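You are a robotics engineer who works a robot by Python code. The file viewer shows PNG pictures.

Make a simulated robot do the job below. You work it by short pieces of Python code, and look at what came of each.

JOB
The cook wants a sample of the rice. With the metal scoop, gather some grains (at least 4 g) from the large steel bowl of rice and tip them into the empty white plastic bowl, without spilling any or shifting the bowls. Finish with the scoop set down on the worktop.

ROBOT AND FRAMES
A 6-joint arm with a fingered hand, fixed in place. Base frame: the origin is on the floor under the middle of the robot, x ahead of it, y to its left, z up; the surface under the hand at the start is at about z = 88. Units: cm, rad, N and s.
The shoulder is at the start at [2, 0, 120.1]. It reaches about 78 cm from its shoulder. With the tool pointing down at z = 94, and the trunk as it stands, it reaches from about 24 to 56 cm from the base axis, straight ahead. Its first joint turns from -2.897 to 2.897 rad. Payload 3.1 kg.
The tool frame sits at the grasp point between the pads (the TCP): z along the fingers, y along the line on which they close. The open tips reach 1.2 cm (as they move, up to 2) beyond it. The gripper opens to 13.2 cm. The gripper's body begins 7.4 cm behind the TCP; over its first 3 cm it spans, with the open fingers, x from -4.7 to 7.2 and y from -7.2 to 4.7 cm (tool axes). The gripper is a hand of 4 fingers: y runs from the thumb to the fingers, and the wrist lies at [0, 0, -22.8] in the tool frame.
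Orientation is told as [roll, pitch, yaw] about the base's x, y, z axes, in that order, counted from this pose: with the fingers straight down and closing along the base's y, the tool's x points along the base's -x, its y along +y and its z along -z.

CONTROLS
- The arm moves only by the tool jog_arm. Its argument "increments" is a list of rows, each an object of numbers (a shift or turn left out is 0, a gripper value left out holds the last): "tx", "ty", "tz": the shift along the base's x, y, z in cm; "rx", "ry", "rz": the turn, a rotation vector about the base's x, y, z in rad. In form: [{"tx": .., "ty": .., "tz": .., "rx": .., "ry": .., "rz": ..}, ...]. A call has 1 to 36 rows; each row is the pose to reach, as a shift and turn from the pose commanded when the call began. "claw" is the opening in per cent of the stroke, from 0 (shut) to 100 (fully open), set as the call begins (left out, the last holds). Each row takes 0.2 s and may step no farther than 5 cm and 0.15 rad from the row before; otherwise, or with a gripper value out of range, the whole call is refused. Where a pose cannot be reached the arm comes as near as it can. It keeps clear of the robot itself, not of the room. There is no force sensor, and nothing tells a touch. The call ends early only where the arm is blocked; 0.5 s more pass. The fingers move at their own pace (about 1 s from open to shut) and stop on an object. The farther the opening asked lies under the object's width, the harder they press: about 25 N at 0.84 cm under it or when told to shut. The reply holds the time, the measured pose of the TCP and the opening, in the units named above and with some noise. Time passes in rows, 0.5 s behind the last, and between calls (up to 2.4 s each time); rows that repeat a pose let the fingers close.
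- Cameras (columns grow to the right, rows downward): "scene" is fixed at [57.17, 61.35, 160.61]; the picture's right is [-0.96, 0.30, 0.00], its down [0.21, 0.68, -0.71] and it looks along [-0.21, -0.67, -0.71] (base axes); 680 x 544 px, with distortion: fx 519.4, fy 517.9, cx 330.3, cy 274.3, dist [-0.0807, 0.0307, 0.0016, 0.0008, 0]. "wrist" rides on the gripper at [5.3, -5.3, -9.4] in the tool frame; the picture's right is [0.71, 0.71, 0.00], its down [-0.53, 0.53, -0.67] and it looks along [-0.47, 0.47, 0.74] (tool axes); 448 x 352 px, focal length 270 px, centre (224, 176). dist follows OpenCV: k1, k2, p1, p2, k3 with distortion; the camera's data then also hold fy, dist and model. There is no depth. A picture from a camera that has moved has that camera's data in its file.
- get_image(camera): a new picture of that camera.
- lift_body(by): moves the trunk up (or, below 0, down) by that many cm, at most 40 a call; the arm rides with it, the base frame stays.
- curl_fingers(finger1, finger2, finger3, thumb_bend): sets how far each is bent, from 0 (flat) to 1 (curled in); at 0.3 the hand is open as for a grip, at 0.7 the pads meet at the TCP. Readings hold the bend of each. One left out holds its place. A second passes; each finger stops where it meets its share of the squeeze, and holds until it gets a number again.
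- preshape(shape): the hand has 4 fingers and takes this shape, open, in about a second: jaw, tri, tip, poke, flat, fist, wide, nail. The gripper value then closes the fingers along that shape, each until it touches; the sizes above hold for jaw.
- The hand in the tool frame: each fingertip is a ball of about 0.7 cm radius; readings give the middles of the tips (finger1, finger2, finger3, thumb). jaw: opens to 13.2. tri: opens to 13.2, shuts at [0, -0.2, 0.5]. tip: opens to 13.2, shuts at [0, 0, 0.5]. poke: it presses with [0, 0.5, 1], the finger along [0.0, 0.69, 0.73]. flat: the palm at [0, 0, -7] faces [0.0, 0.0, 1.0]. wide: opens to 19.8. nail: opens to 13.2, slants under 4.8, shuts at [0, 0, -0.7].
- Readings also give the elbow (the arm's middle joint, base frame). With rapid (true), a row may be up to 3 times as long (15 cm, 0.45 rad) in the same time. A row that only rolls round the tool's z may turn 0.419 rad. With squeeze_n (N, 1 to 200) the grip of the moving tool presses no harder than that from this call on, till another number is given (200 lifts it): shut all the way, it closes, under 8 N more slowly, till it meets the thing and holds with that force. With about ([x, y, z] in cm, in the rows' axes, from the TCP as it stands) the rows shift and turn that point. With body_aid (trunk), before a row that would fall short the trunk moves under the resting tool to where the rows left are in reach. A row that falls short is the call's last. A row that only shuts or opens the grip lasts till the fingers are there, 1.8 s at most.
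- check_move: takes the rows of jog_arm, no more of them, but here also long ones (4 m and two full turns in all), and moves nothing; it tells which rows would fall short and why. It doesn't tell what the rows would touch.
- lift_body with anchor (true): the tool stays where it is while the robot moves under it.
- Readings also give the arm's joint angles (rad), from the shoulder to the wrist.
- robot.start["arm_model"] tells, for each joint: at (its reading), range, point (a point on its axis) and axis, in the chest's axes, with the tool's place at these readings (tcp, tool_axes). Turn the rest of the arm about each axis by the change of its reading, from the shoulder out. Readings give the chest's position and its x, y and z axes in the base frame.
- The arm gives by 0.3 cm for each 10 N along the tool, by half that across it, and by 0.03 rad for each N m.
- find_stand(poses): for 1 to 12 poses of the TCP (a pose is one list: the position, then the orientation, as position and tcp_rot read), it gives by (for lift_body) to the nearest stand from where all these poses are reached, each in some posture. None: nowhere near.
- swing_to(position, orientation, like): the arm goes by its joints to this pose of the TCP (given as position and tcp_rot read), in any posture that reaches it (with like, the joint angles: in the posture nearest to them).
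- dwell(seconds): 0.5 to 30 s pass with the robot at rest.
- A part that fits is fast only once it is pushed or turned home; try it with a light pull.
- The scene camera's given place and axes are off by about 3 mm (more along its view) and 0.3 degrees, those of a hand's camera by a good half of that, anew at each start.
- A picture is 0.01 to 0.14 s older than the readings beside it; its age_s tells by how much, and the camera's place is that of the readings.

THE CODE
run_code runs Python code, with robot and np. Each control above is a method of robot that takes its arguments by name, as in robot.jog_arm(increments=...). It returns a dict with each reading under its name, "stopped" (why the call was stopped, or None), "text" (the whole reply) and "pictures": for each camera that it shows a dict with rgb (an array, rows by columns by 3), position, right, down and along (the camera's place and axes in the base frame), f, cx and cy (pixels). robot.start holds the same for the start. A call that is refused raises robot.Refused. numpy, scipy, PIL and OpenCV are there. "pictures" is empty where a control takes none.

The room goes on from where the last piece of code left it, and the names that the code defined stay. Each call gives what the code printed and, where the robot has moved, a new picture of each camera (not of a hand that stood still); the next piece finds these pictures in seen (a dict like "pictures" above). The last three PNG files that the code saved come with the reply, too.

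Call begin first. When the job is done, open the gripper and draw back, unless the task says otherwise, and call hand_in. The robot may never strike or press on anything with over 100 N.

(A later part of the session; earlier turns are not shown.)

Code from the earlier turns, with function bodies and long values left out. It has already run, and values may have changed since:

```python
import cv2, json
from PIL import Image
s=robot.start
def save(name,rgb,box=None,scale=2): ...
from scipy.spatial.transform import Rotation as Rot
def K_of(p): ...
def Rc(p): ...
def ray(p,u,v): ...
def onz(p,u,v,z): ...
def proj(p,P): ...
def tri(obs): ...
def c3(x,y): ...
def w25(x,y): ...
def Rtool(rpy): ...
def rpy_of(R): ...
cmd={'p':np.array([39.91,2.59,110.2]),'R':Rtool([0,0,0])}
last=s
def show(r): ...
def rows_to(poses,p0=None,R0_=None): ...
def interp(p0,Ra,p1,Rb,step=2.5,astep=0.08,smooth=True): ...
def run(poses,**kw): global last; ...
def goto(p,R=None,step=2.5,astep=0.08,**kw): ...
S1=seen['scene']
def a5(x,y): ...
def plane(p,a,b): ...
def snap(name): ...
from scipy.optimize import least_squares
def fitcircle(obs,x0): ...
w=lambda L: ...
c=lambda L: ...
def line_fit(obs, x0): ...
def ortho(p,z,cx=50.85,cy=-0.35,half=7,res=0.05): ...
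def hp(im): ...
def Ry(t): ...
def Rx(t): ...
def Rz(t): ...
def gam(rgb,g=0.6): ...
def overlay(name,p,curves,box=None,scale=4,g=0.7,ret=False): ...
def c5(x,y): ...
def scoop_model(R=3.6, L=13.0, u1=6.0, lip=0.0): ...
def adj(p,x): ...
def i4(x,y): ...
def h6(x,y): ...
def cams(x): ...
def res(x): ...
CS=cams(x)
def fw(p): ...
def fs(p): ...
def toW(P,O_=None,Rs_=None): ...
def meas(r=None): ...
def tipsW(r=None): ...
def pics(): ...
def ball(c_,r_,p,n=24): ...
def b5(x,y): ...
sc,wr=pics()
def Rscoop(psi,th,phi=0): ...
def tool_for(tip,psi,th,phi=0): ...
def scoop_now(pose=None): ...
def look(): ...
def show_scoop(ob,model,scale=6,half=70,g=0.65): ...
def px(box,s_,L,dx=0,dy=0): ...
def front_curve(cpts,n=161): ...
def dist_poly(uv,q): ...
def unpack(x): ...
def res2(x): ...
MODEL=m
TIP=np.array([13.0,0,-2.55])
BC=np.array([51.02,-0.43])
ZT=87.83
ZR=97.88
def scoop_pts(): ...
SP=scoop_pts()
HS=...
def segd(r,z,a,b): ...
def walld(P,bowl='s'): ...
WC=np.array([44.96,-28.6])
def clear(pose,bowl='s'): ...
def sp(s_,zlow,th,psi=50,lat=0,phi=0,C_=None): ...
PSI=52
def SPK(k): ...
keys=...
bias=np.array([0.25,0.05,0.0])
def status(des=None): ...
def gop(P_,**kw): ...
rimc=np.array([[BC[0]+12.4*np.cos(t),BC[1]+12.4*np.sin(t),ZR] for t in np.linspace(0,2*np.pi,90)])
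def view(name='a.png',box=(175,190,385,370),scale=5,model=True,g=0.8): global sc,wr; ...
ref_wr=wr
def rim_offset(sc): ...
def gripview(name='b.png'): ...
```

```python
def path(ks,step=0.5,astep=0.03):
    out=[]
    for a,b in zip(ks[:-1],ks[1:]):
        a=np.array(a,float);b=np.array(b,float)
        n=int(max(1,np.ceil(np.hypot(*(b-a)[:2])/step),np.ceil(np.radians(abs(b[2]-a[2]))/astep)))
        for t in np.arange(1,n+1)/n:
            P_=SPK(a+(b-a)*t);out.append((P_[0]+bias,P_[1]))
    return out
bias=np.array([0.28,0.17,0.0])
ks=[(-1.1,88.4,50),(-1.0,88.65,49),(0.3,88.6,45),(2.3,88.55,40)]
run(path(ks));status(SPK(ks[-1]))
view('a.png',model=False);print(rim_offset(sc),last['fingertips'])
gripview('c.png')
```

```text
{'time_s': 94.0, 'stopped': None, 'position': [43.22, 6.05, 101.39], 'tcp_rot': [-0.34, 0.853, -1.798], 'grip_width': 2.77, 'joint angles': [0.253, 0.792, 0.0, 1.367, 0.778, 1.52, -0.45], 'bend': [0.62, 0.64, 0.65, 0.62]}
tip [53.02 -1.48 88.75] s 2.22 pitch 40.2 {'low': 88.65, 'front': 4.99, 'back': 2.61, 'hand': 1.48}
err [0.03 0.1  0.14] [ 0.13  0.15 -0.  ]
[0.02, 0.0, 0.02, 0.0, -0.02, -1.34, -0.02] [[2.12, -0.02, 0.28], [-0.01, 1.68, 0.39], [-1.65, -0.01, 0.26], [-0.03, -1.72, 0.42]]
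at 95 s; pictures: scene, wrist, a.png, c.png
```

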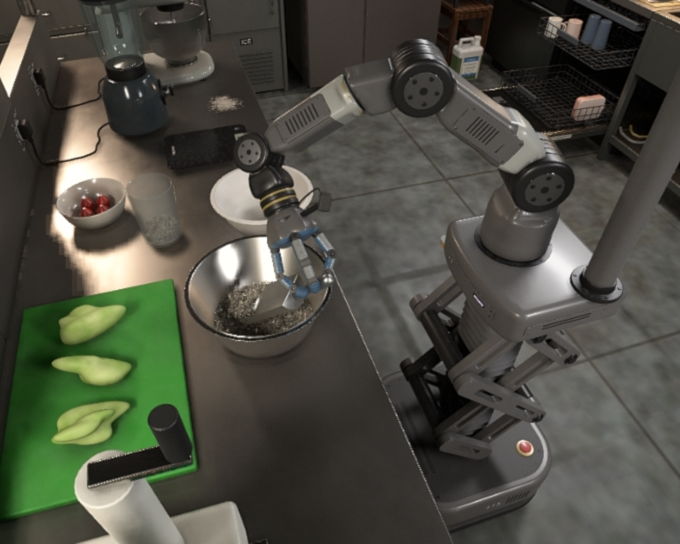

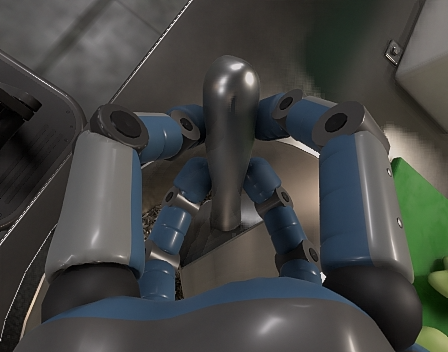

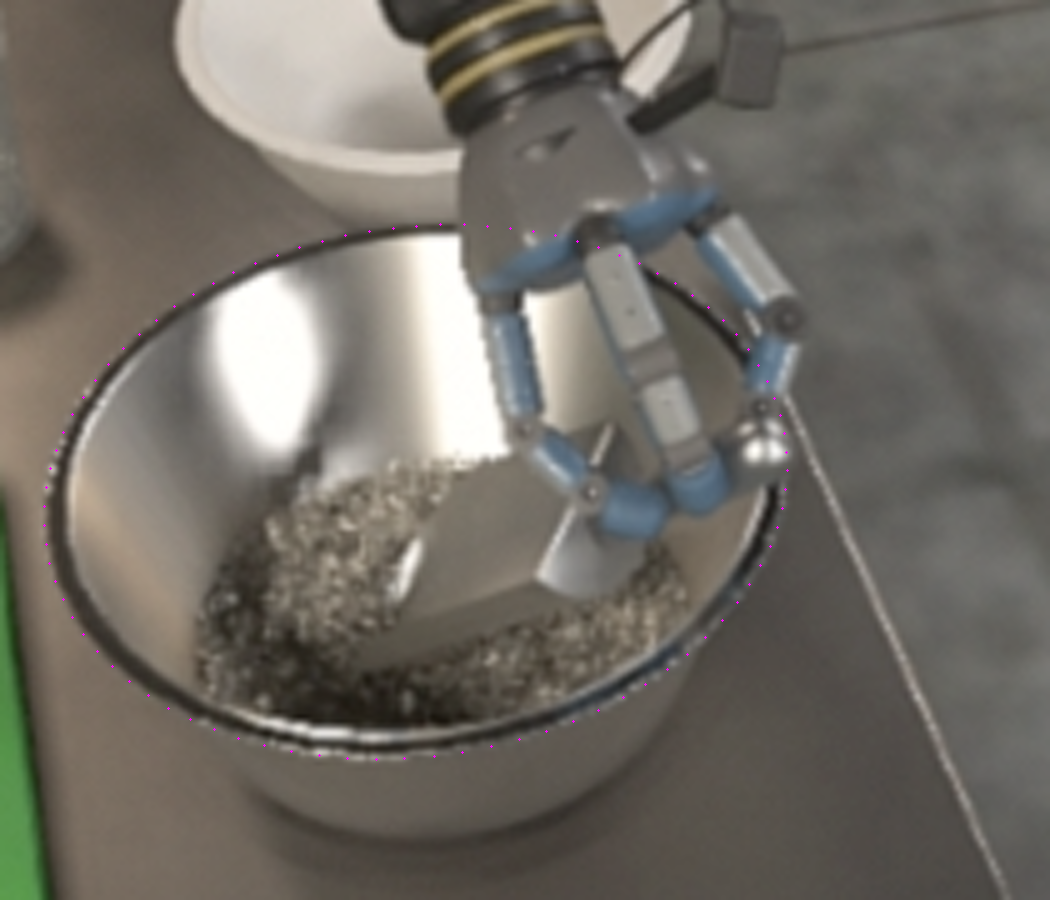

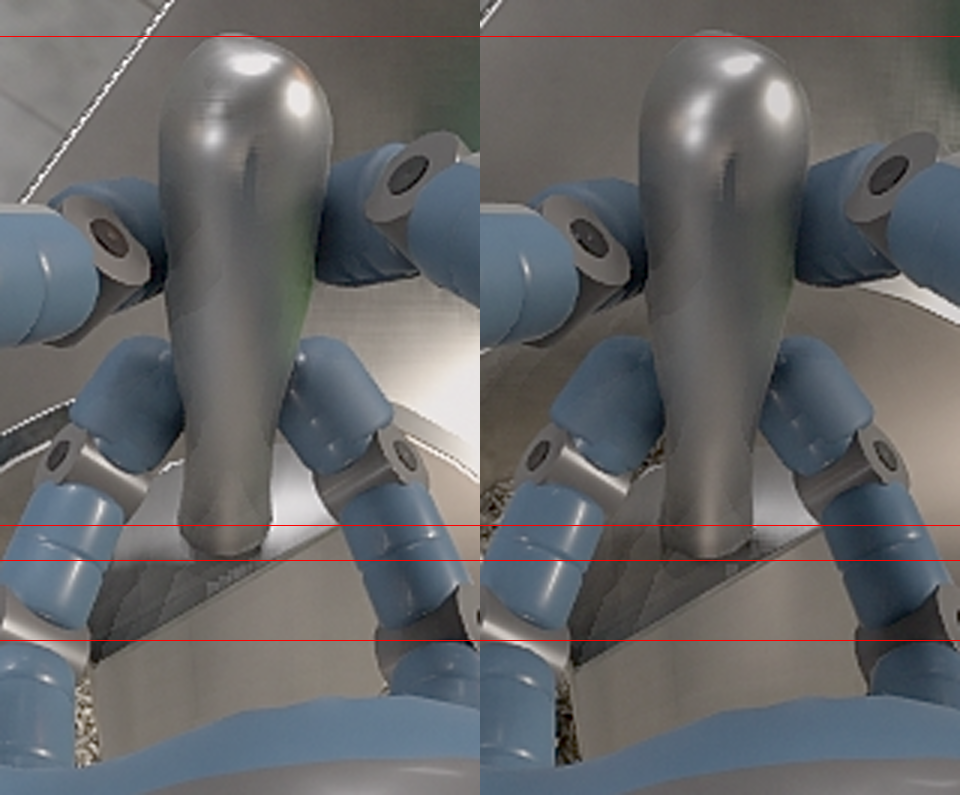

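```python
ks=[(2.3,88.55,40),(5,88.4,35)]
run(path(ks));status(SPK(ks[-1]))
view('a.png',model=False,g=0.65);print(rim_offset(sc),last['fingertips'])
gripview('c.png')
```

```text
{'time_s': 99.4, 'stopped': None, 'position': [44.61, 4.86, 100.1], 'tcp_rot': [-0.224, 0.813, -1.709], 'grip_width': 2.77, 'joint angles': [0.257, 0.813, 0.0, 1.335, 0.75, 1.461, -0.487], 'bend': [0.62, 0.65, 0.65, 0.62]}
tip [55.27 -3.28 88.59] s 5.11 pitch 35.2 {'low': 88.43, 'front': 3.23, 'back': 2.88, 'hand': 1.72}
err [ 0.12 -0.07  0.07] [0.14 0.11 0.18]
[0.02, 0.02, 0.04, 0.0, -0.02, -1.36, -0.04] [[2.12, -0.02, 0.28], [-0.01, 1.68, 0.39], [-1.65, -0.01, 0.26], [-0.03, -1.72, 0.42]]
at 100 s; pictures: scene, wrist, a.png, c.png
```

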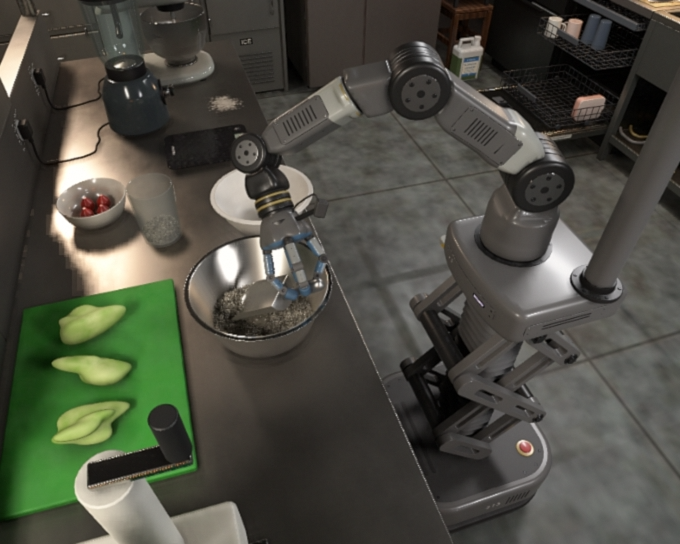

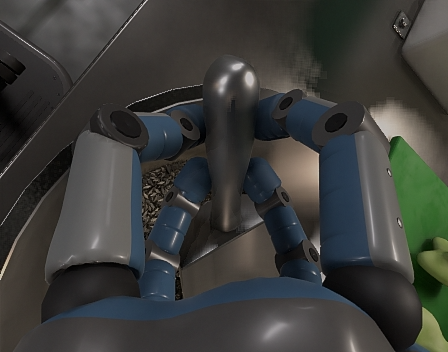

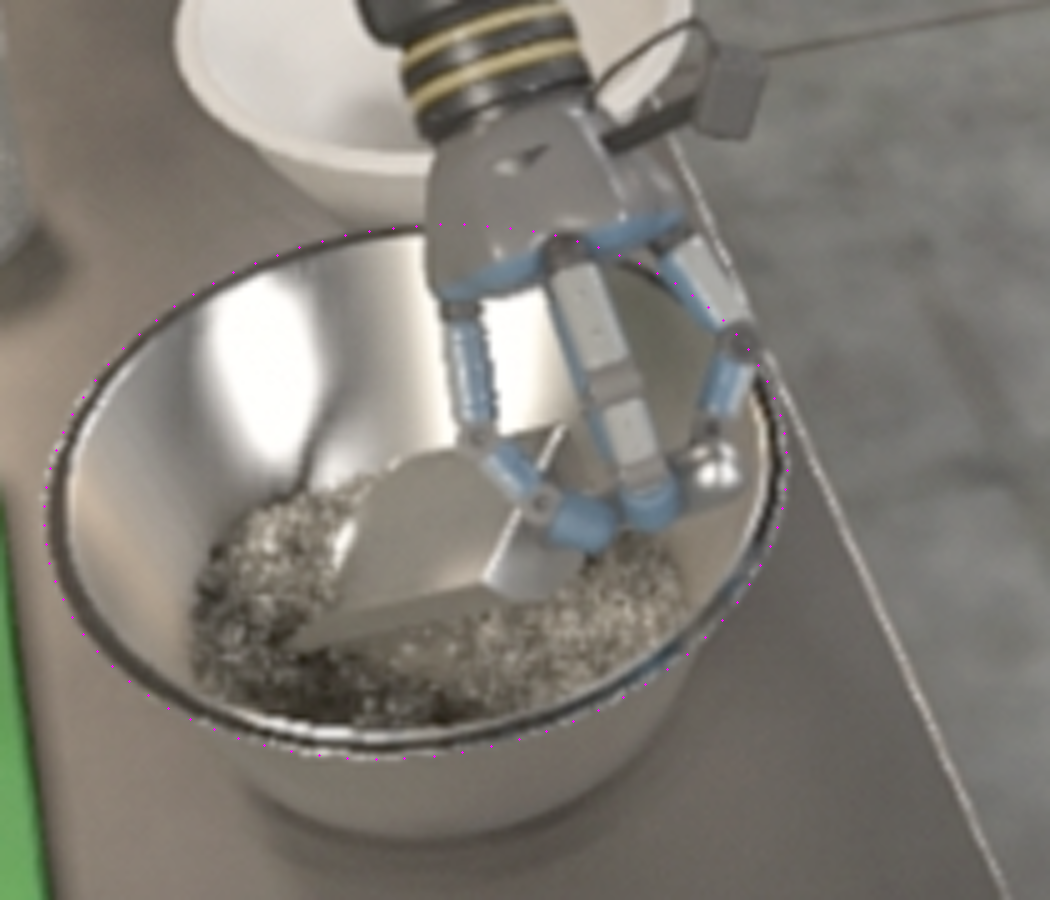

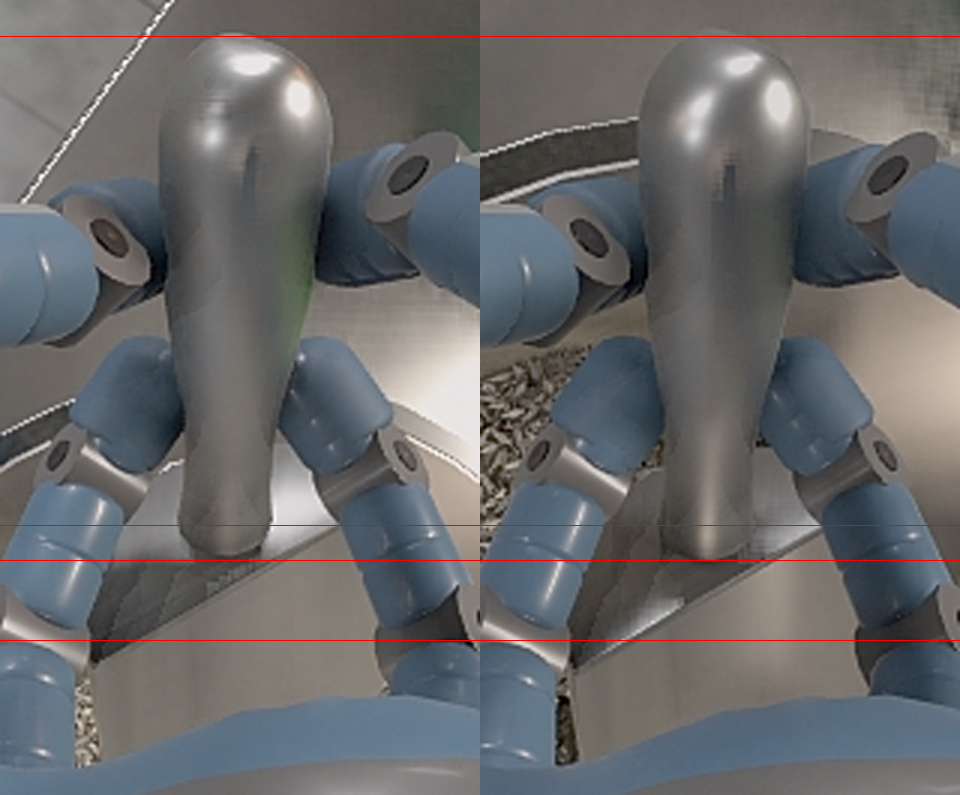

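```python
ks=[(5,88.4,35),(7.1,88.35,30.5)]
run(path(ks,0.4));status(SPK(ks[-1]))
view('a.png',model=False,g=0.65);print(rim_offset(sc),last['fingertips'])
gripview('c.png')
```

```text
{'time_s': 104.9, 'stopped': None, 'position': [45.46, 4.28, 98.93], 'tcp_rot': [-0.126, 0.765, -1.64], 'grip_width': 2.81, 'joint angles': [0.251, 0.81, 0.0, 1.347, 0.73, 1.381, -0.525], 'bend': [0.62, 0.65, 0.65, 0.62]}
tip [56.81 -4.47 88.59] s 7.05 pitch 30.4 {'low': 88.36, 'front': 1.47, 'back': 2.41, 'hand': 1.71}
err [-0.01  0.11 -0.02] [-0.24  0.02  0.14]
[0.1, 0.04, 0.06, 0.0, 0.0, 0.0, -0.04] [[2.12, -0.02, 0.28], [-0.01, 1.68, 0.39], [-1.65, -0.01, 0.26], [-0.03, -1.72, 0.42]]
at 106 s; pictures: scene, wrist, a.png, c.png
```

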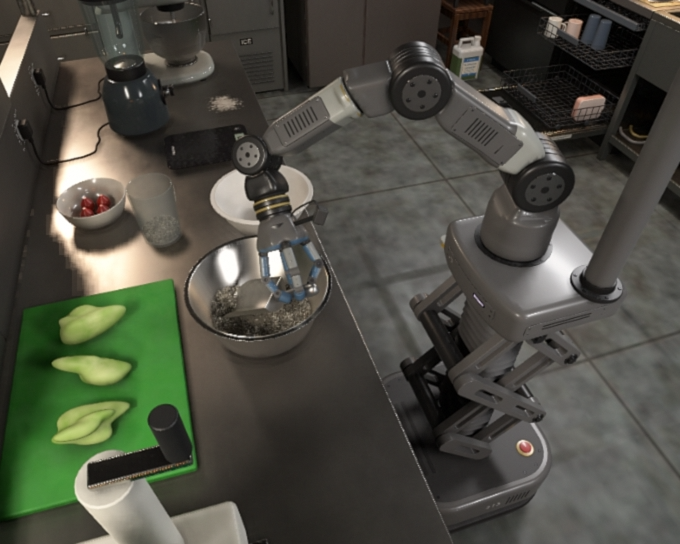

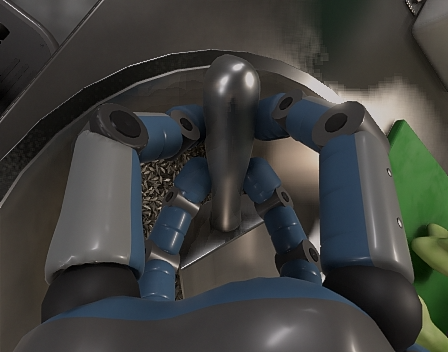

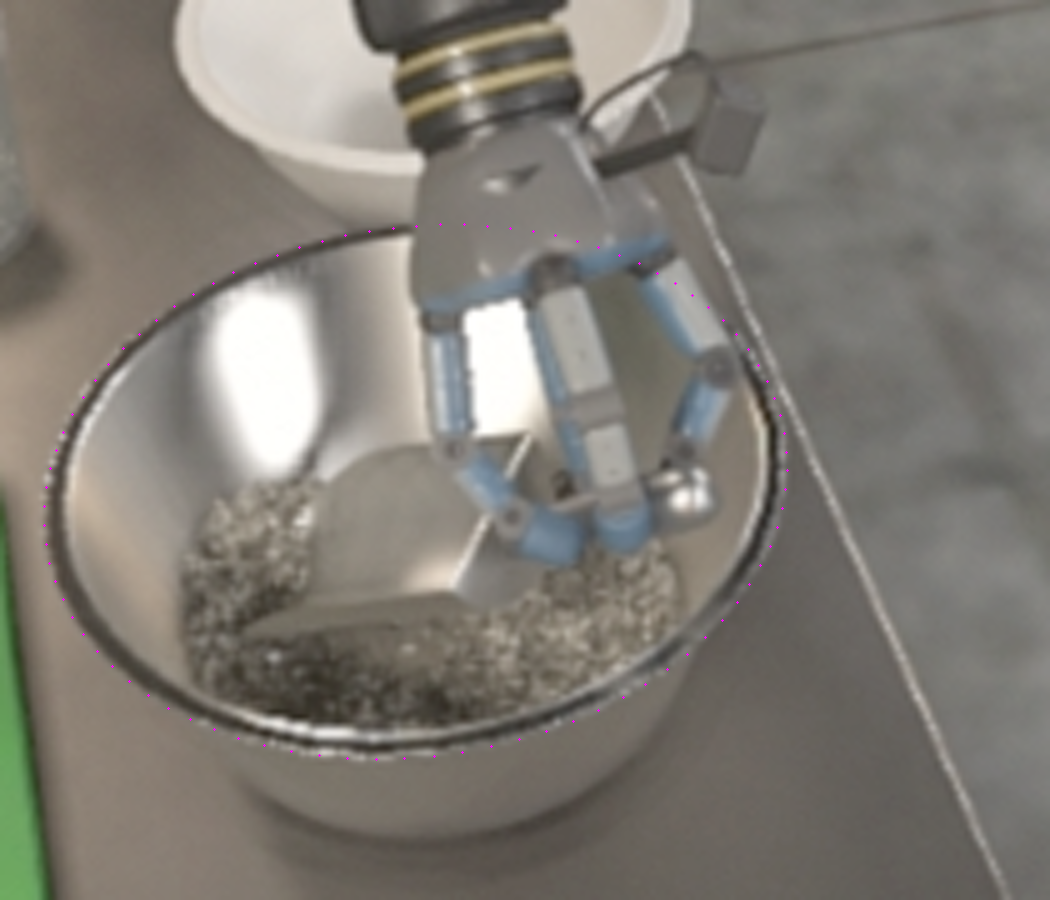

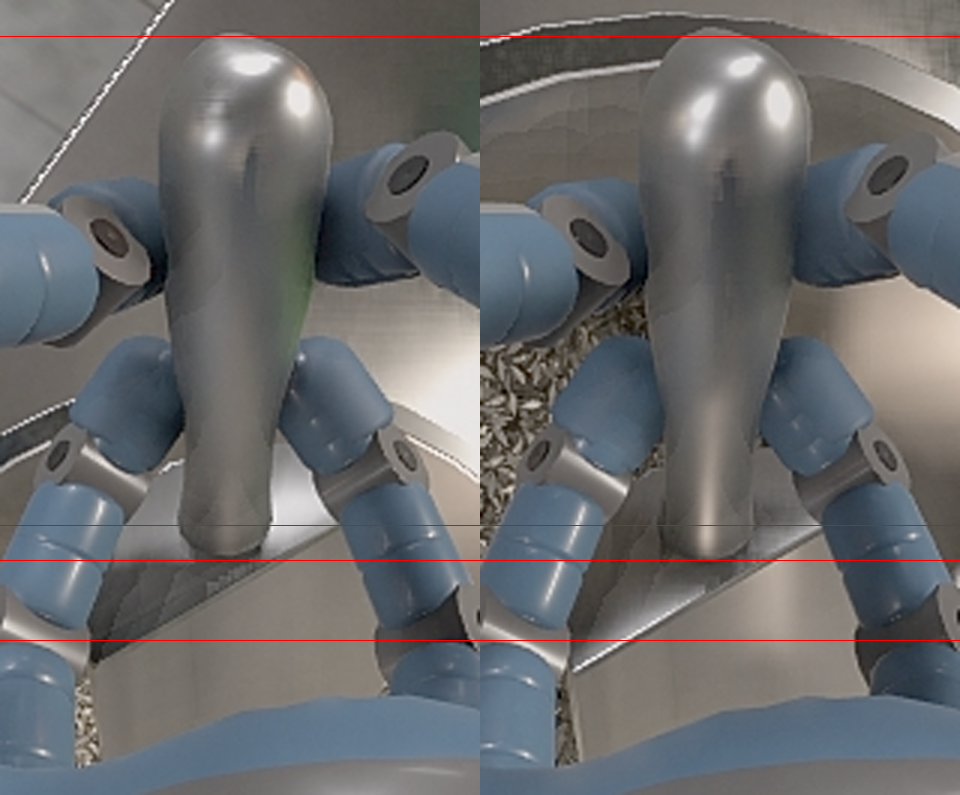

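```python
ks=[(7.1,88.35,30.5),(7.15,88.85,27.8),(7.7,90.1,23.5),(8.5,92,17.3),(9.2,94.2,10.3)]
print([min(clear(SPK(k))[q] for q in ('front','back','hand')) for k in ks])
run(path(ks,0.45));status(SPK(ks[-1]))
view('a.png',model=False,g=0.65);print(rim_offset(sc),last['fingertips'])
gripview('c.png')
```

```text
[np.float64(1.43), np.float64(1.31), np.float64(1.23), np.float64(1.28), np.float64(1.32)]
{'time_s': 112.5, 'stopped': None, 'position': [44.91, 4.56, 99.7], 'tcp_rot': [0.215, 0.54, -1.436], 'grip_width': 2.78, 'joint angles': [0.188, 0.538, 0.0, 1.695, 0.709, 0.993, -0.689], 'bend': [0.62, 0.65, 0.65, 0.62]}
tip [58.33 -5.89 94.91] s 9.12 pitch 10.3 {'low': 94.3, 'front': 1.43, 'back': 1.78, 'hand': 1.35}
err [-0.08  0.02  0.09] [-0.02 -0.01 -0.22]
[0.12, 0.06, 0.08, 0.02, 0.0, -1.46, -0.06] [[2.12, -0.02, 0.28], [-0.01, 1.68, 0.39], [-1.54, -0.12, 0.4], [-0.03, -1.72, 0.42]]
at 112 s; pictures: scene, wrist, a.png, c.png
```

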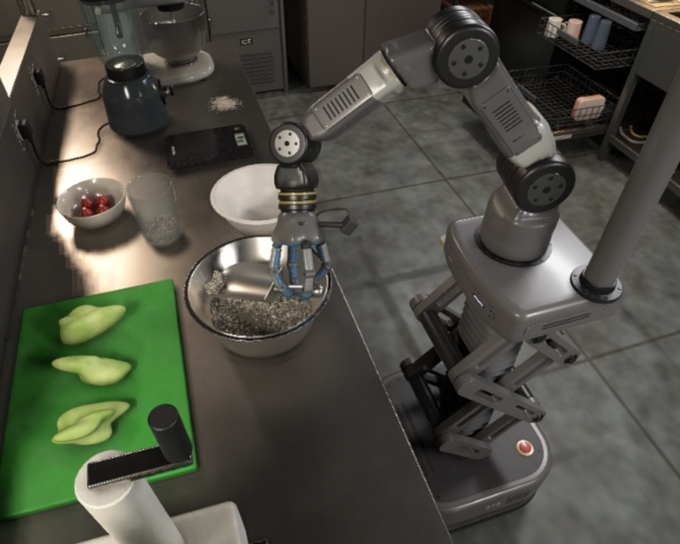

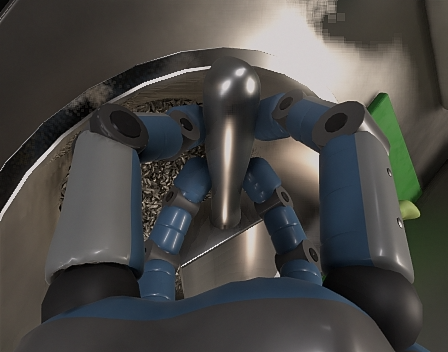

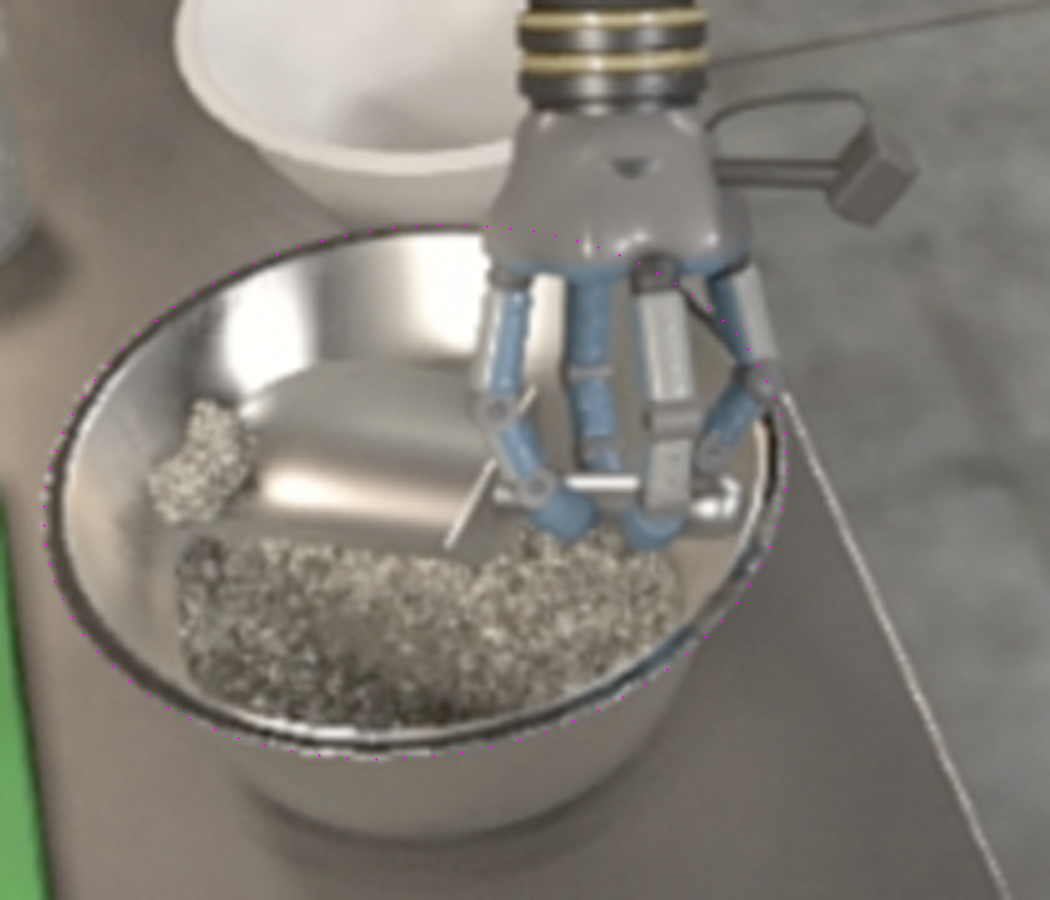

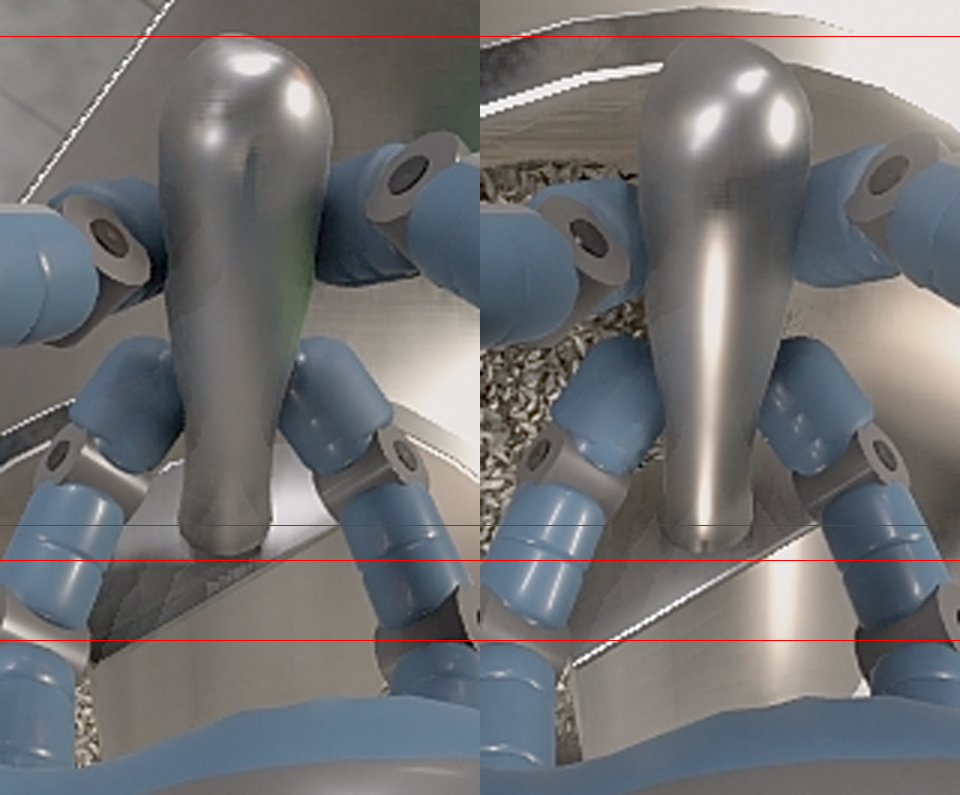

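```python
ks=[(9.2,94.2,10.3),(9.5,96.5,4),(9.3,99.3,-3),(8,103,-10),(6.5,106.5,-18),(6,109,-25)]
print([min(clear(SPK(k))[q] for q in ('front','back','hand')) for k in ks])
P_=path(ks,0.8,0.045);print(len(P_))
print(robot.check_move(increments=rows_to(P_))['text'][:200])
run(P_);status(SPK(ks[-1]))
view('a.png',box=(175,140,385,370),model=False,g=0.8);print(rim_offset(sc),last['fingertips'])
```

```text
[np.float64(1.32), np.float64(1.53), np.float64(1.89), np.float64(3.16), np.float64(4.51), np.float64(5.23)]
21
every row is in reach
fingertips at the last pose, as now bent (base frame): [[42.4, 8.4, 105.5], [44.3, 6.7, 106.4], [43.4, 4.8, 105.3], [41.6, 6.1, 104.3]]
{'time_s': 117.2, 'stopped': None, 'position': [42.59, 6.39, 105.66], 'tcp_rot': [0.627, 0.067, -1.303], 'grip_width': 2.78, 'joint angles': [-0.056, 0.047, 0.0, 2.187, 0.545, 0.346, -0.651], 'bend': [0.62, 0.65, 0.65, 0.62]}
tip [ 55.8   -3.79 111.51] s 5.83 pitch -24.8 {'low': 103.7, 'front': 13.9, 'back': 5.92, 'hand': 5.29}
err [-0.16  0.1   0.05] [0.14 0.17 0.05]
[0.12, 0.06, 0.08, 0.0, 0.0, -1.46, -0.92] [[2.12, -0.02, 0.28], [-0.01, 1.68, 0.39], [-1.54, -0.12, 0.4], [-0.03, -1.72, 0.42]]
at 118 s; pictures: scene, wrist, a.png
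```

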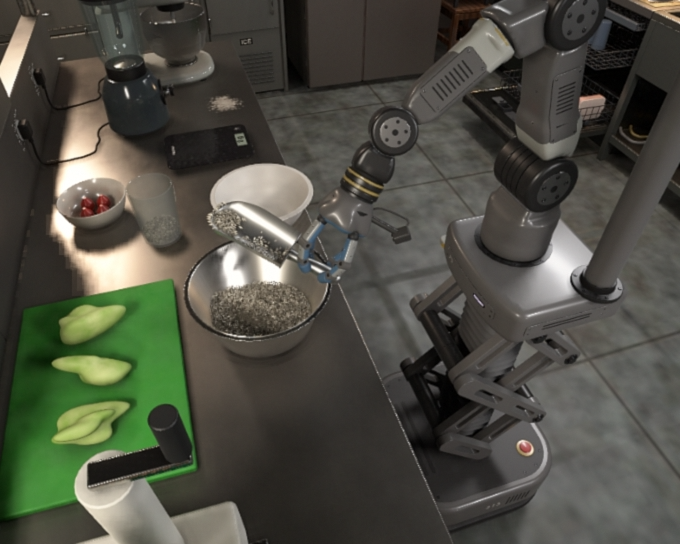

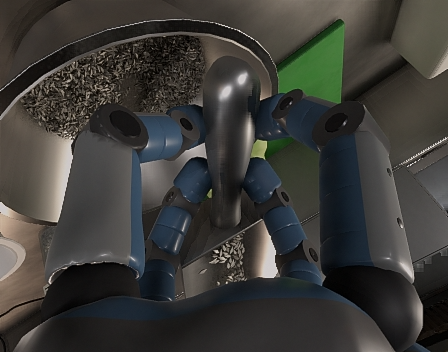

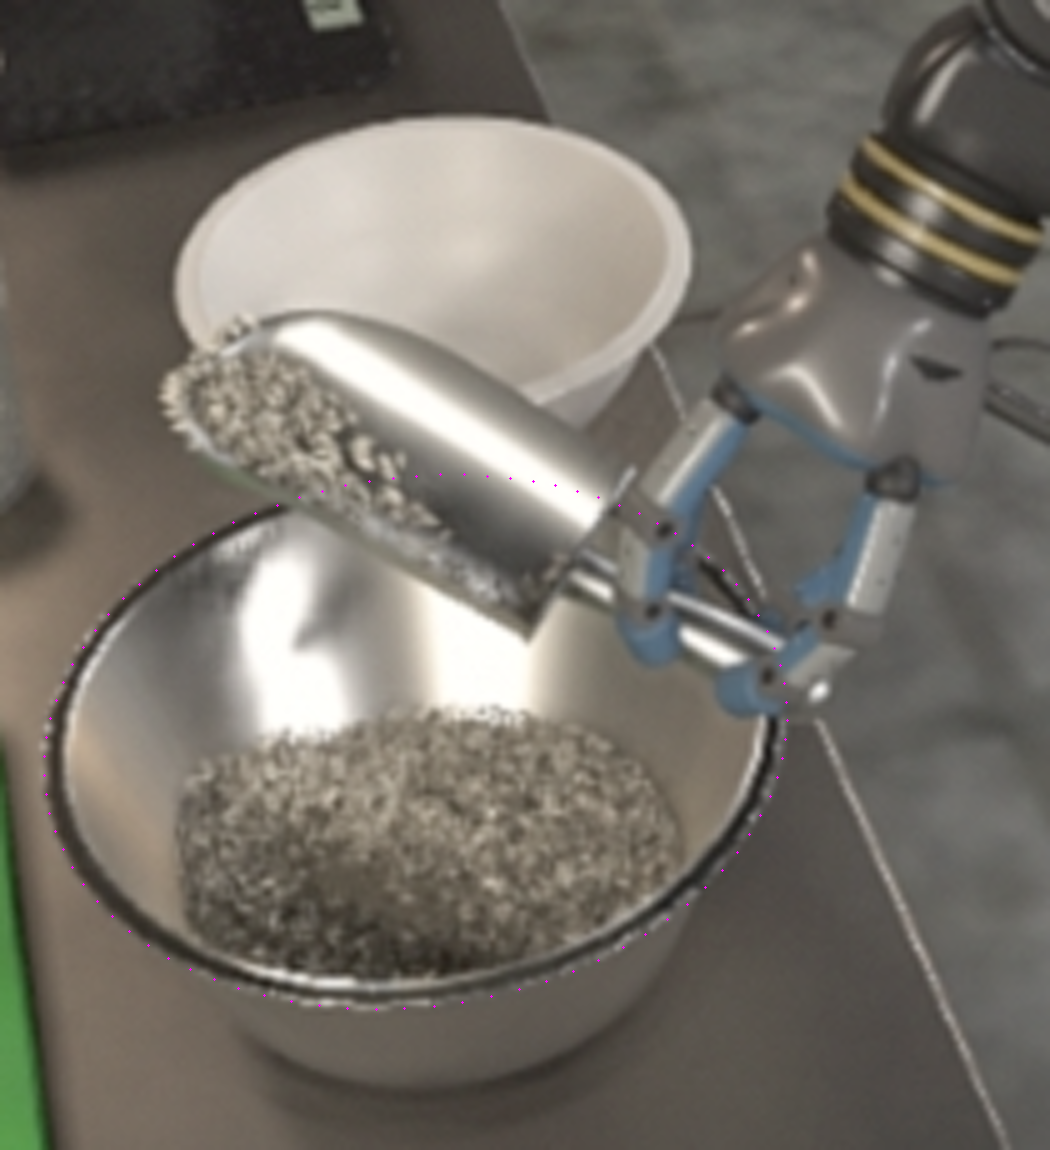

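```python
def tp(tip,psi,th,phi=0):
    P_=tool_for(tip,psi,th,phi); return (P_[0]+bias,P_[1])
def tpath(ks,step=1.0,astep=0.05):
    out=[]
    for a,b in zip(ks[:-1],ks[1:]):
        a=np.array(a,float);b=np.array(b,float)
        n=int(max(1,np.ceil(np.linalg.norm((b-a)[:3])/step),np.ceil(np.radians(np.linalg.norm((b-a)[3:]))/astep)))
        for t in np.arange(1,n+1)/n:
            k=a+(b-a)*t;out.append(tp(k[:3],*k[3:]))
    return out
def cur_key(psi,th,phi):
    O_,R_=scoop_now((cmd['p']-bias,cmd['R']));return (*toW(TIP,O_,R_),psi,th,phi)
k0=cur_key(PSI,-25,4);print(np.round(k0,2))
ks=[k0,(52.3,-4.5,112.5,20,-28,2),(52,-4,114,20,-38,0)]
P_=tpath(ks,1,0.06);print(len(P_),[{a:float(b) for a,b in clear(q).items()} for q in P_[::4]+P_[-1:]])
run(P_)
robot.dwell(seconds=1.0)
view('a.png',box=(175,140,385,370),model=False,g=0.8)
```

```text
[ 55.93  -3.89 111.52  52.   -25.     4.  ]
13 [{'low': 103.64, 'front': 13.92, 'back': 5.85, 'hand': 5.23}, {'low': 103.61, 'front': 14.64, 'back': 6.02, 'hand': 5.25}, {'low': 103.59, 'front': 15.25, 'back': 6.15, 'hand': 5.28}, {'low': 101.82, 'front': 16.31, 'back': 4.22, 'hand': 3.88}, {'low': 101.82, 'front': 16.31, 'back': 4.22, 'hand': 3.88}]
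{'time_s': 124.1, 'stopped': None, 'position': [46.68, 9.96, 104.53], 'tcp_rot': [0.807, -0.085, -1.828], 'grip_width': 2.79, 'joint angles': [-0.487, 0.281, 0.0, 2.042, -1.269, 0.593, 1.735], 'bend': [0.62, 0.65, 0.65, 0.62]}
at 125 s; pictures: scene, wrist, a.png
```

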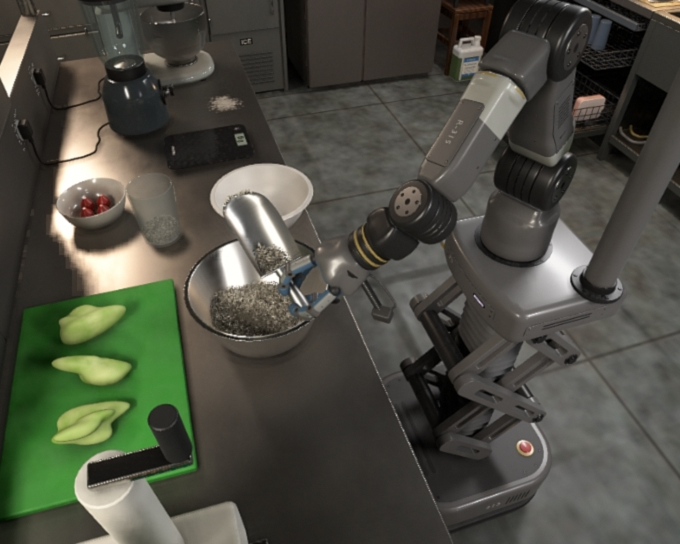

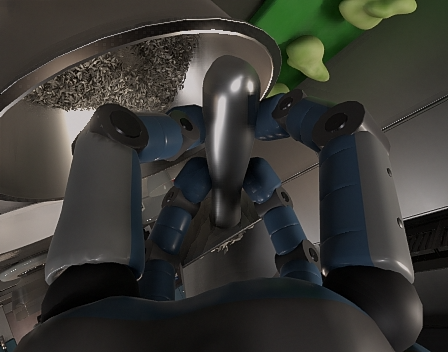

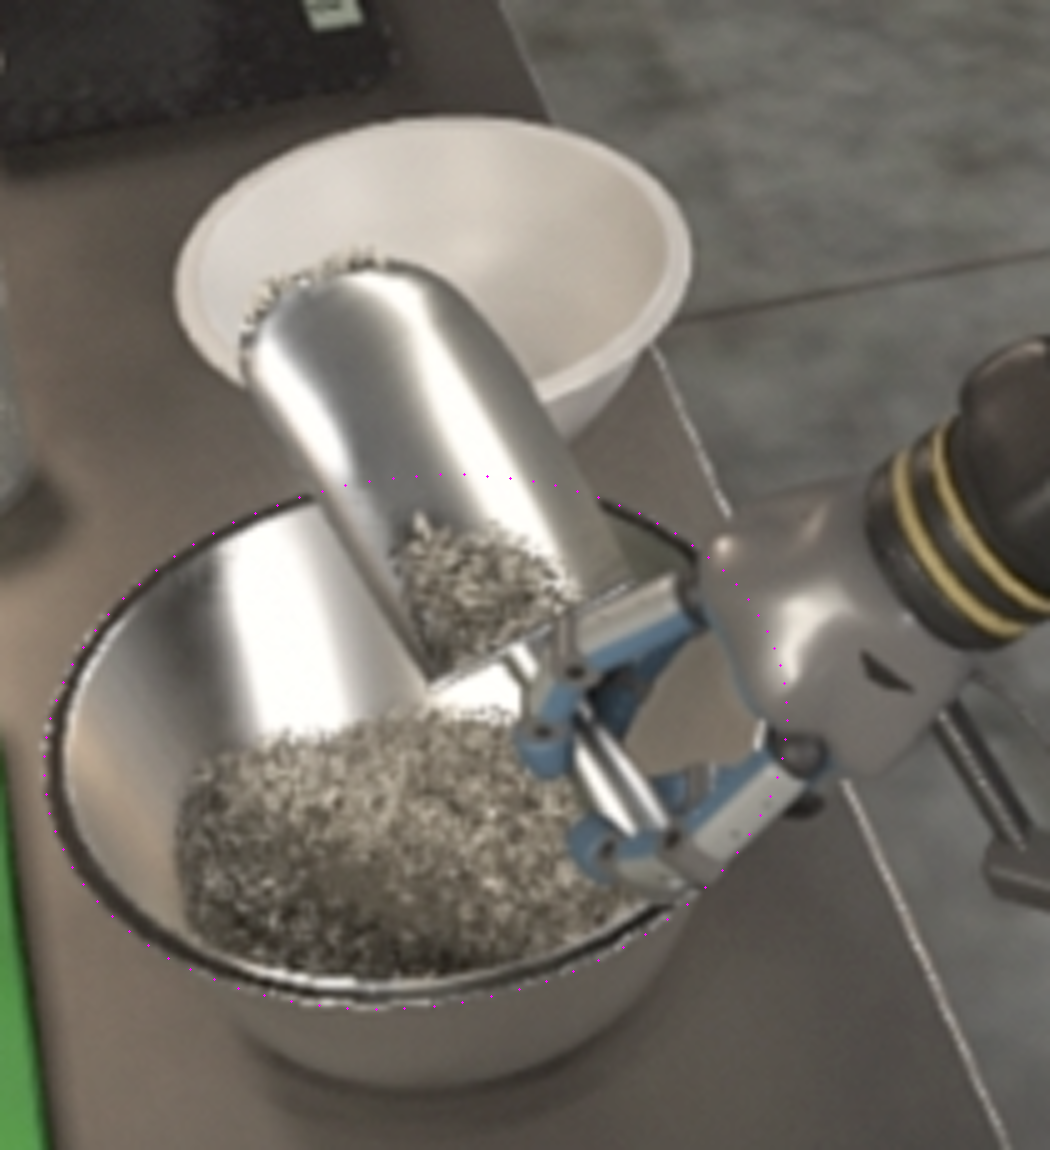

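```python
p0=cmd['p'].copy();Rr=cmd['R'];ax=scoop_now()[1][:,0];hd=ax*[1,1,0];hd/=np.linalg.norm(hd)
P_=[(p0+hd*(1.2 if i%2 else -1.2),Rr) for i in range(8)]+[(p0,Rr)]*3
run(P_)
view('a.png',box=(175,140,385,370),model=False,g=0.8)
gripview('c.png')
```

```text
{'time_s': 128.0, 'stopped': None, 'position': [46.83, 10.07, 104.6], 'tcp_rot': [0.807, -0.085, -1.828], 'grip_width': 2.79, 'joint angles': [-0.483, 0.281, 0.0, 2.042, -1.271, 0.59, 1.737], 'bend': [0.62, 0.65, 0.65, 0.62]}
at 128 s; pictures: scene, wrist, a.png, c.png
```

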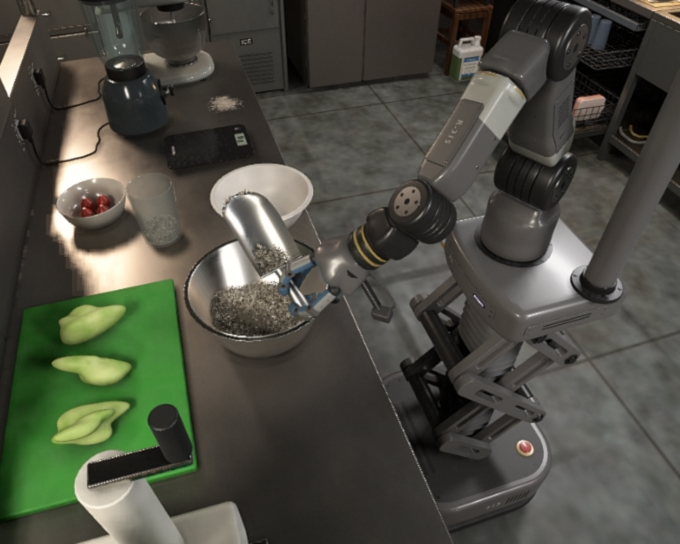

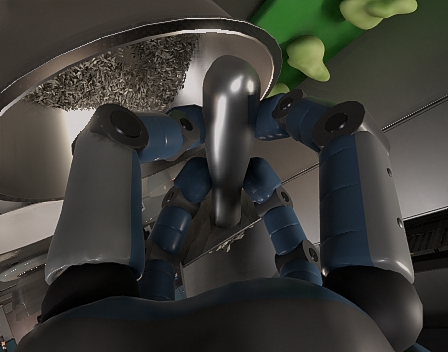

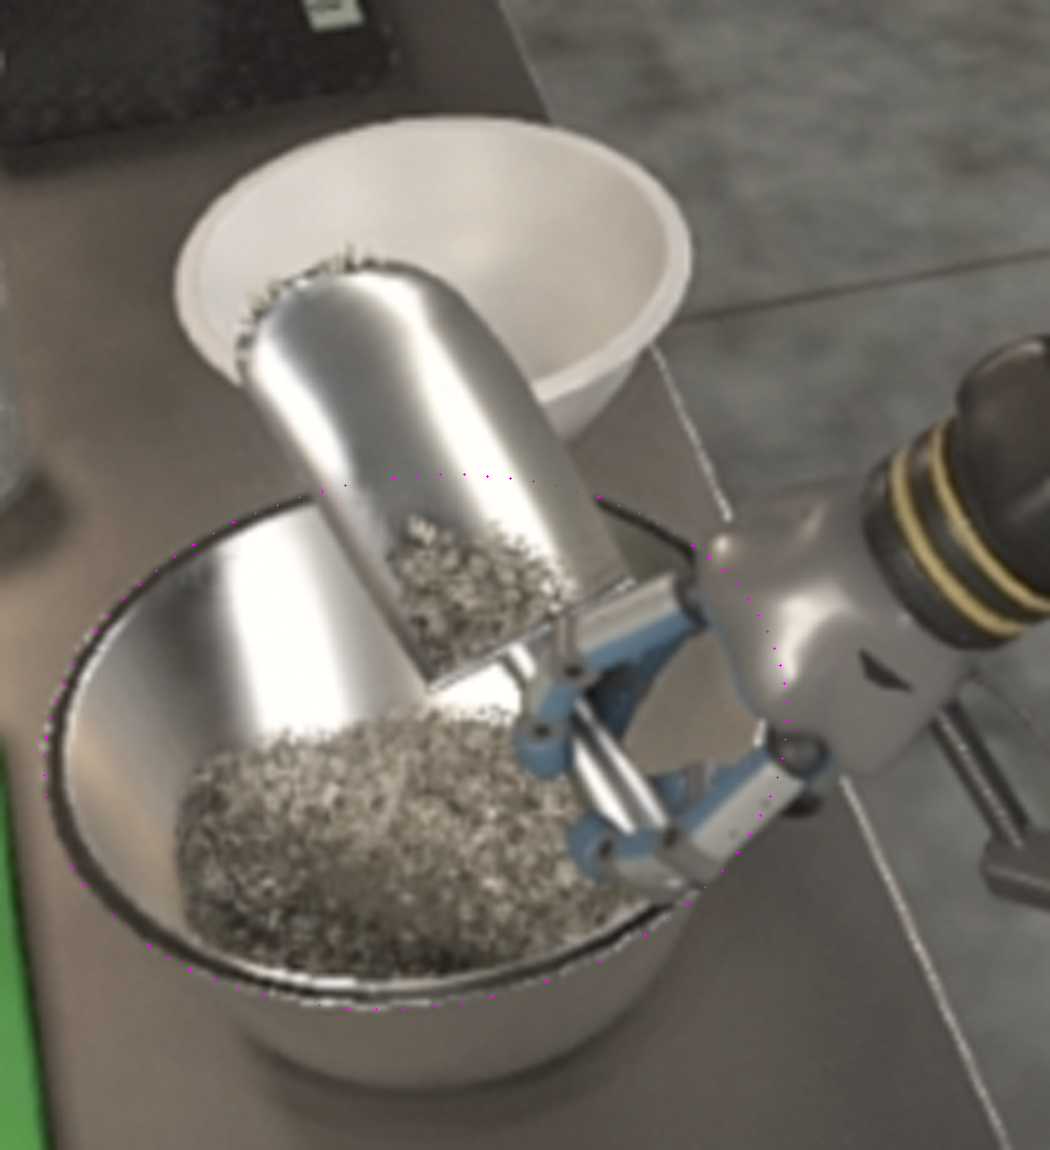

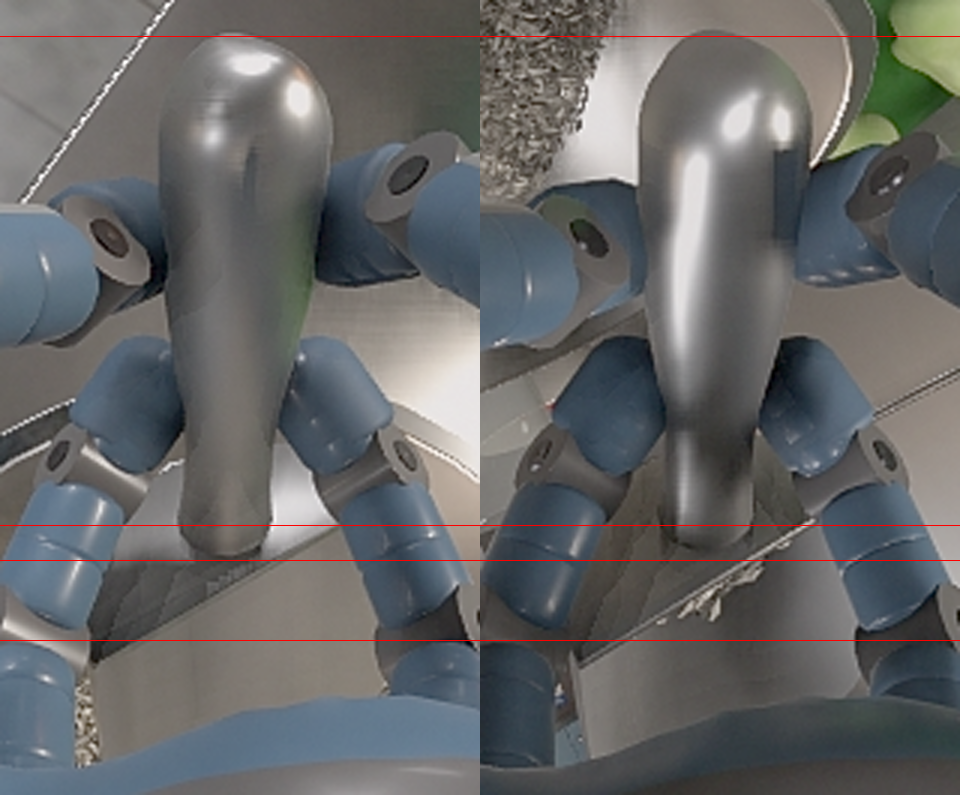

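```python
AM=s['arm_model'];q_at=np.array(AM['at']);AP=np.array(AM['point']);AX=np.array(AM['axis']);RG=np.array(AM['range'])
def fk(q,chest):
    R=np.eye(3);t=np.zeros(3)
    for i in range(7):
        if i==2: continue
        Ri=Rot.from_rotvec(AX[i]/np.linalg.norm(AX[i])*(q[i]-q_at[i])).as_matrix()
        t=t+R@(AP[i]-Ri@AP[i]);R=R@Ri
    return chest+t+R@np.array(AM['tcp']),R@np.array(AM['tool_axes']).T
def ikpath(P_,chest=None,q=None):
    chest=np.array(last['chest position']) if chest is None else chest
    q=np.array(last['joint angles']) if q is None else q;out=[]
    idx=[0,1,3,4,5,6]
    for p,R in P_:
        def f(v):
            qq=q.copy();qq[idx]=v;pp,RR=fk(qq,chest);return np.r_[pp-p,20*Rot.from_matrix(RR@R.T).as_rotvec()]
        o=least_squares(f,q[idx]);q=q.copy();q[idx]=o.x;out.append(np.r_[q[idx],np.linalg.norm(o.fun)])
    return np.array(out)
print(fk(np.array(last['joint angles']),np.array(last['chest position']))[0],last['position'])
ks=[cur_key(20,-38,0),(52,-4,108,15,-15,0),(51.5,-3.5,101,15,3,0),(51.5,-3.5,98.3,15,14,0)]
P_=tpath(ks,1,0.06);print(len(P_),min(min(clear(q)[a] for a in ('front','back','hand')) for q in P_));print(ikpath(P_)[::2])
```

```text
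[ 46.69   9.84 104.8 ] [46.83, 10.07, 104.6]
19 3.17
[[-0.48  0.3   2.01 -1.19  0.56  1.69  0.  ]
 [-0.45  0.29  1.97 -1.01  0.51  1.58  0.  ]
 [-0.42  0.28  1.94 -0.8   0.47  1.44  0.  ]
 [-0.38  0.28  1.91 -0.56  0.43  1.27  0.  ]
 [-0.35  0.28  1.92 -0.39  0.38  1.13  0.  ]
 [-0.31  0.28  1.93 -0.17  0.35  0.94  0.  ]
 [-0.27  0.28  1.94  0.09  0.33  0.7   0.  ]
 [-0.23  0.29  1.95  0.38  0.33  0.44  0.  ]
 [-0.17  0.29  1.95  0.66  0.39  0.18  0.  ]
 [-0.11  0.3   1.94  0.85  0.47  0.01  0.  ]]
at 128 s; pictures: none, as the robot has not moved
```

```python
run(P_)
robot.dwell(seconds=1.0)
view('a.png',box=(175,140,385,370),model=False,g=0.8)
```

```text
{'time_s': 132.3, 'stopped': None, 'position': [47.03, 12.53, 104.25], 'tcp_rot': [0.223, 0.633, -2.09], 'grip_width': 2.79, 'joint angles': [-0.101, 0.281, 0.0, 1.96, 0.86, 0.469, -0.005], 'bend': [0.62, 0.65, 0.65, 0.62]}
at 133 s; pictures: scene, wrist, a.png
```

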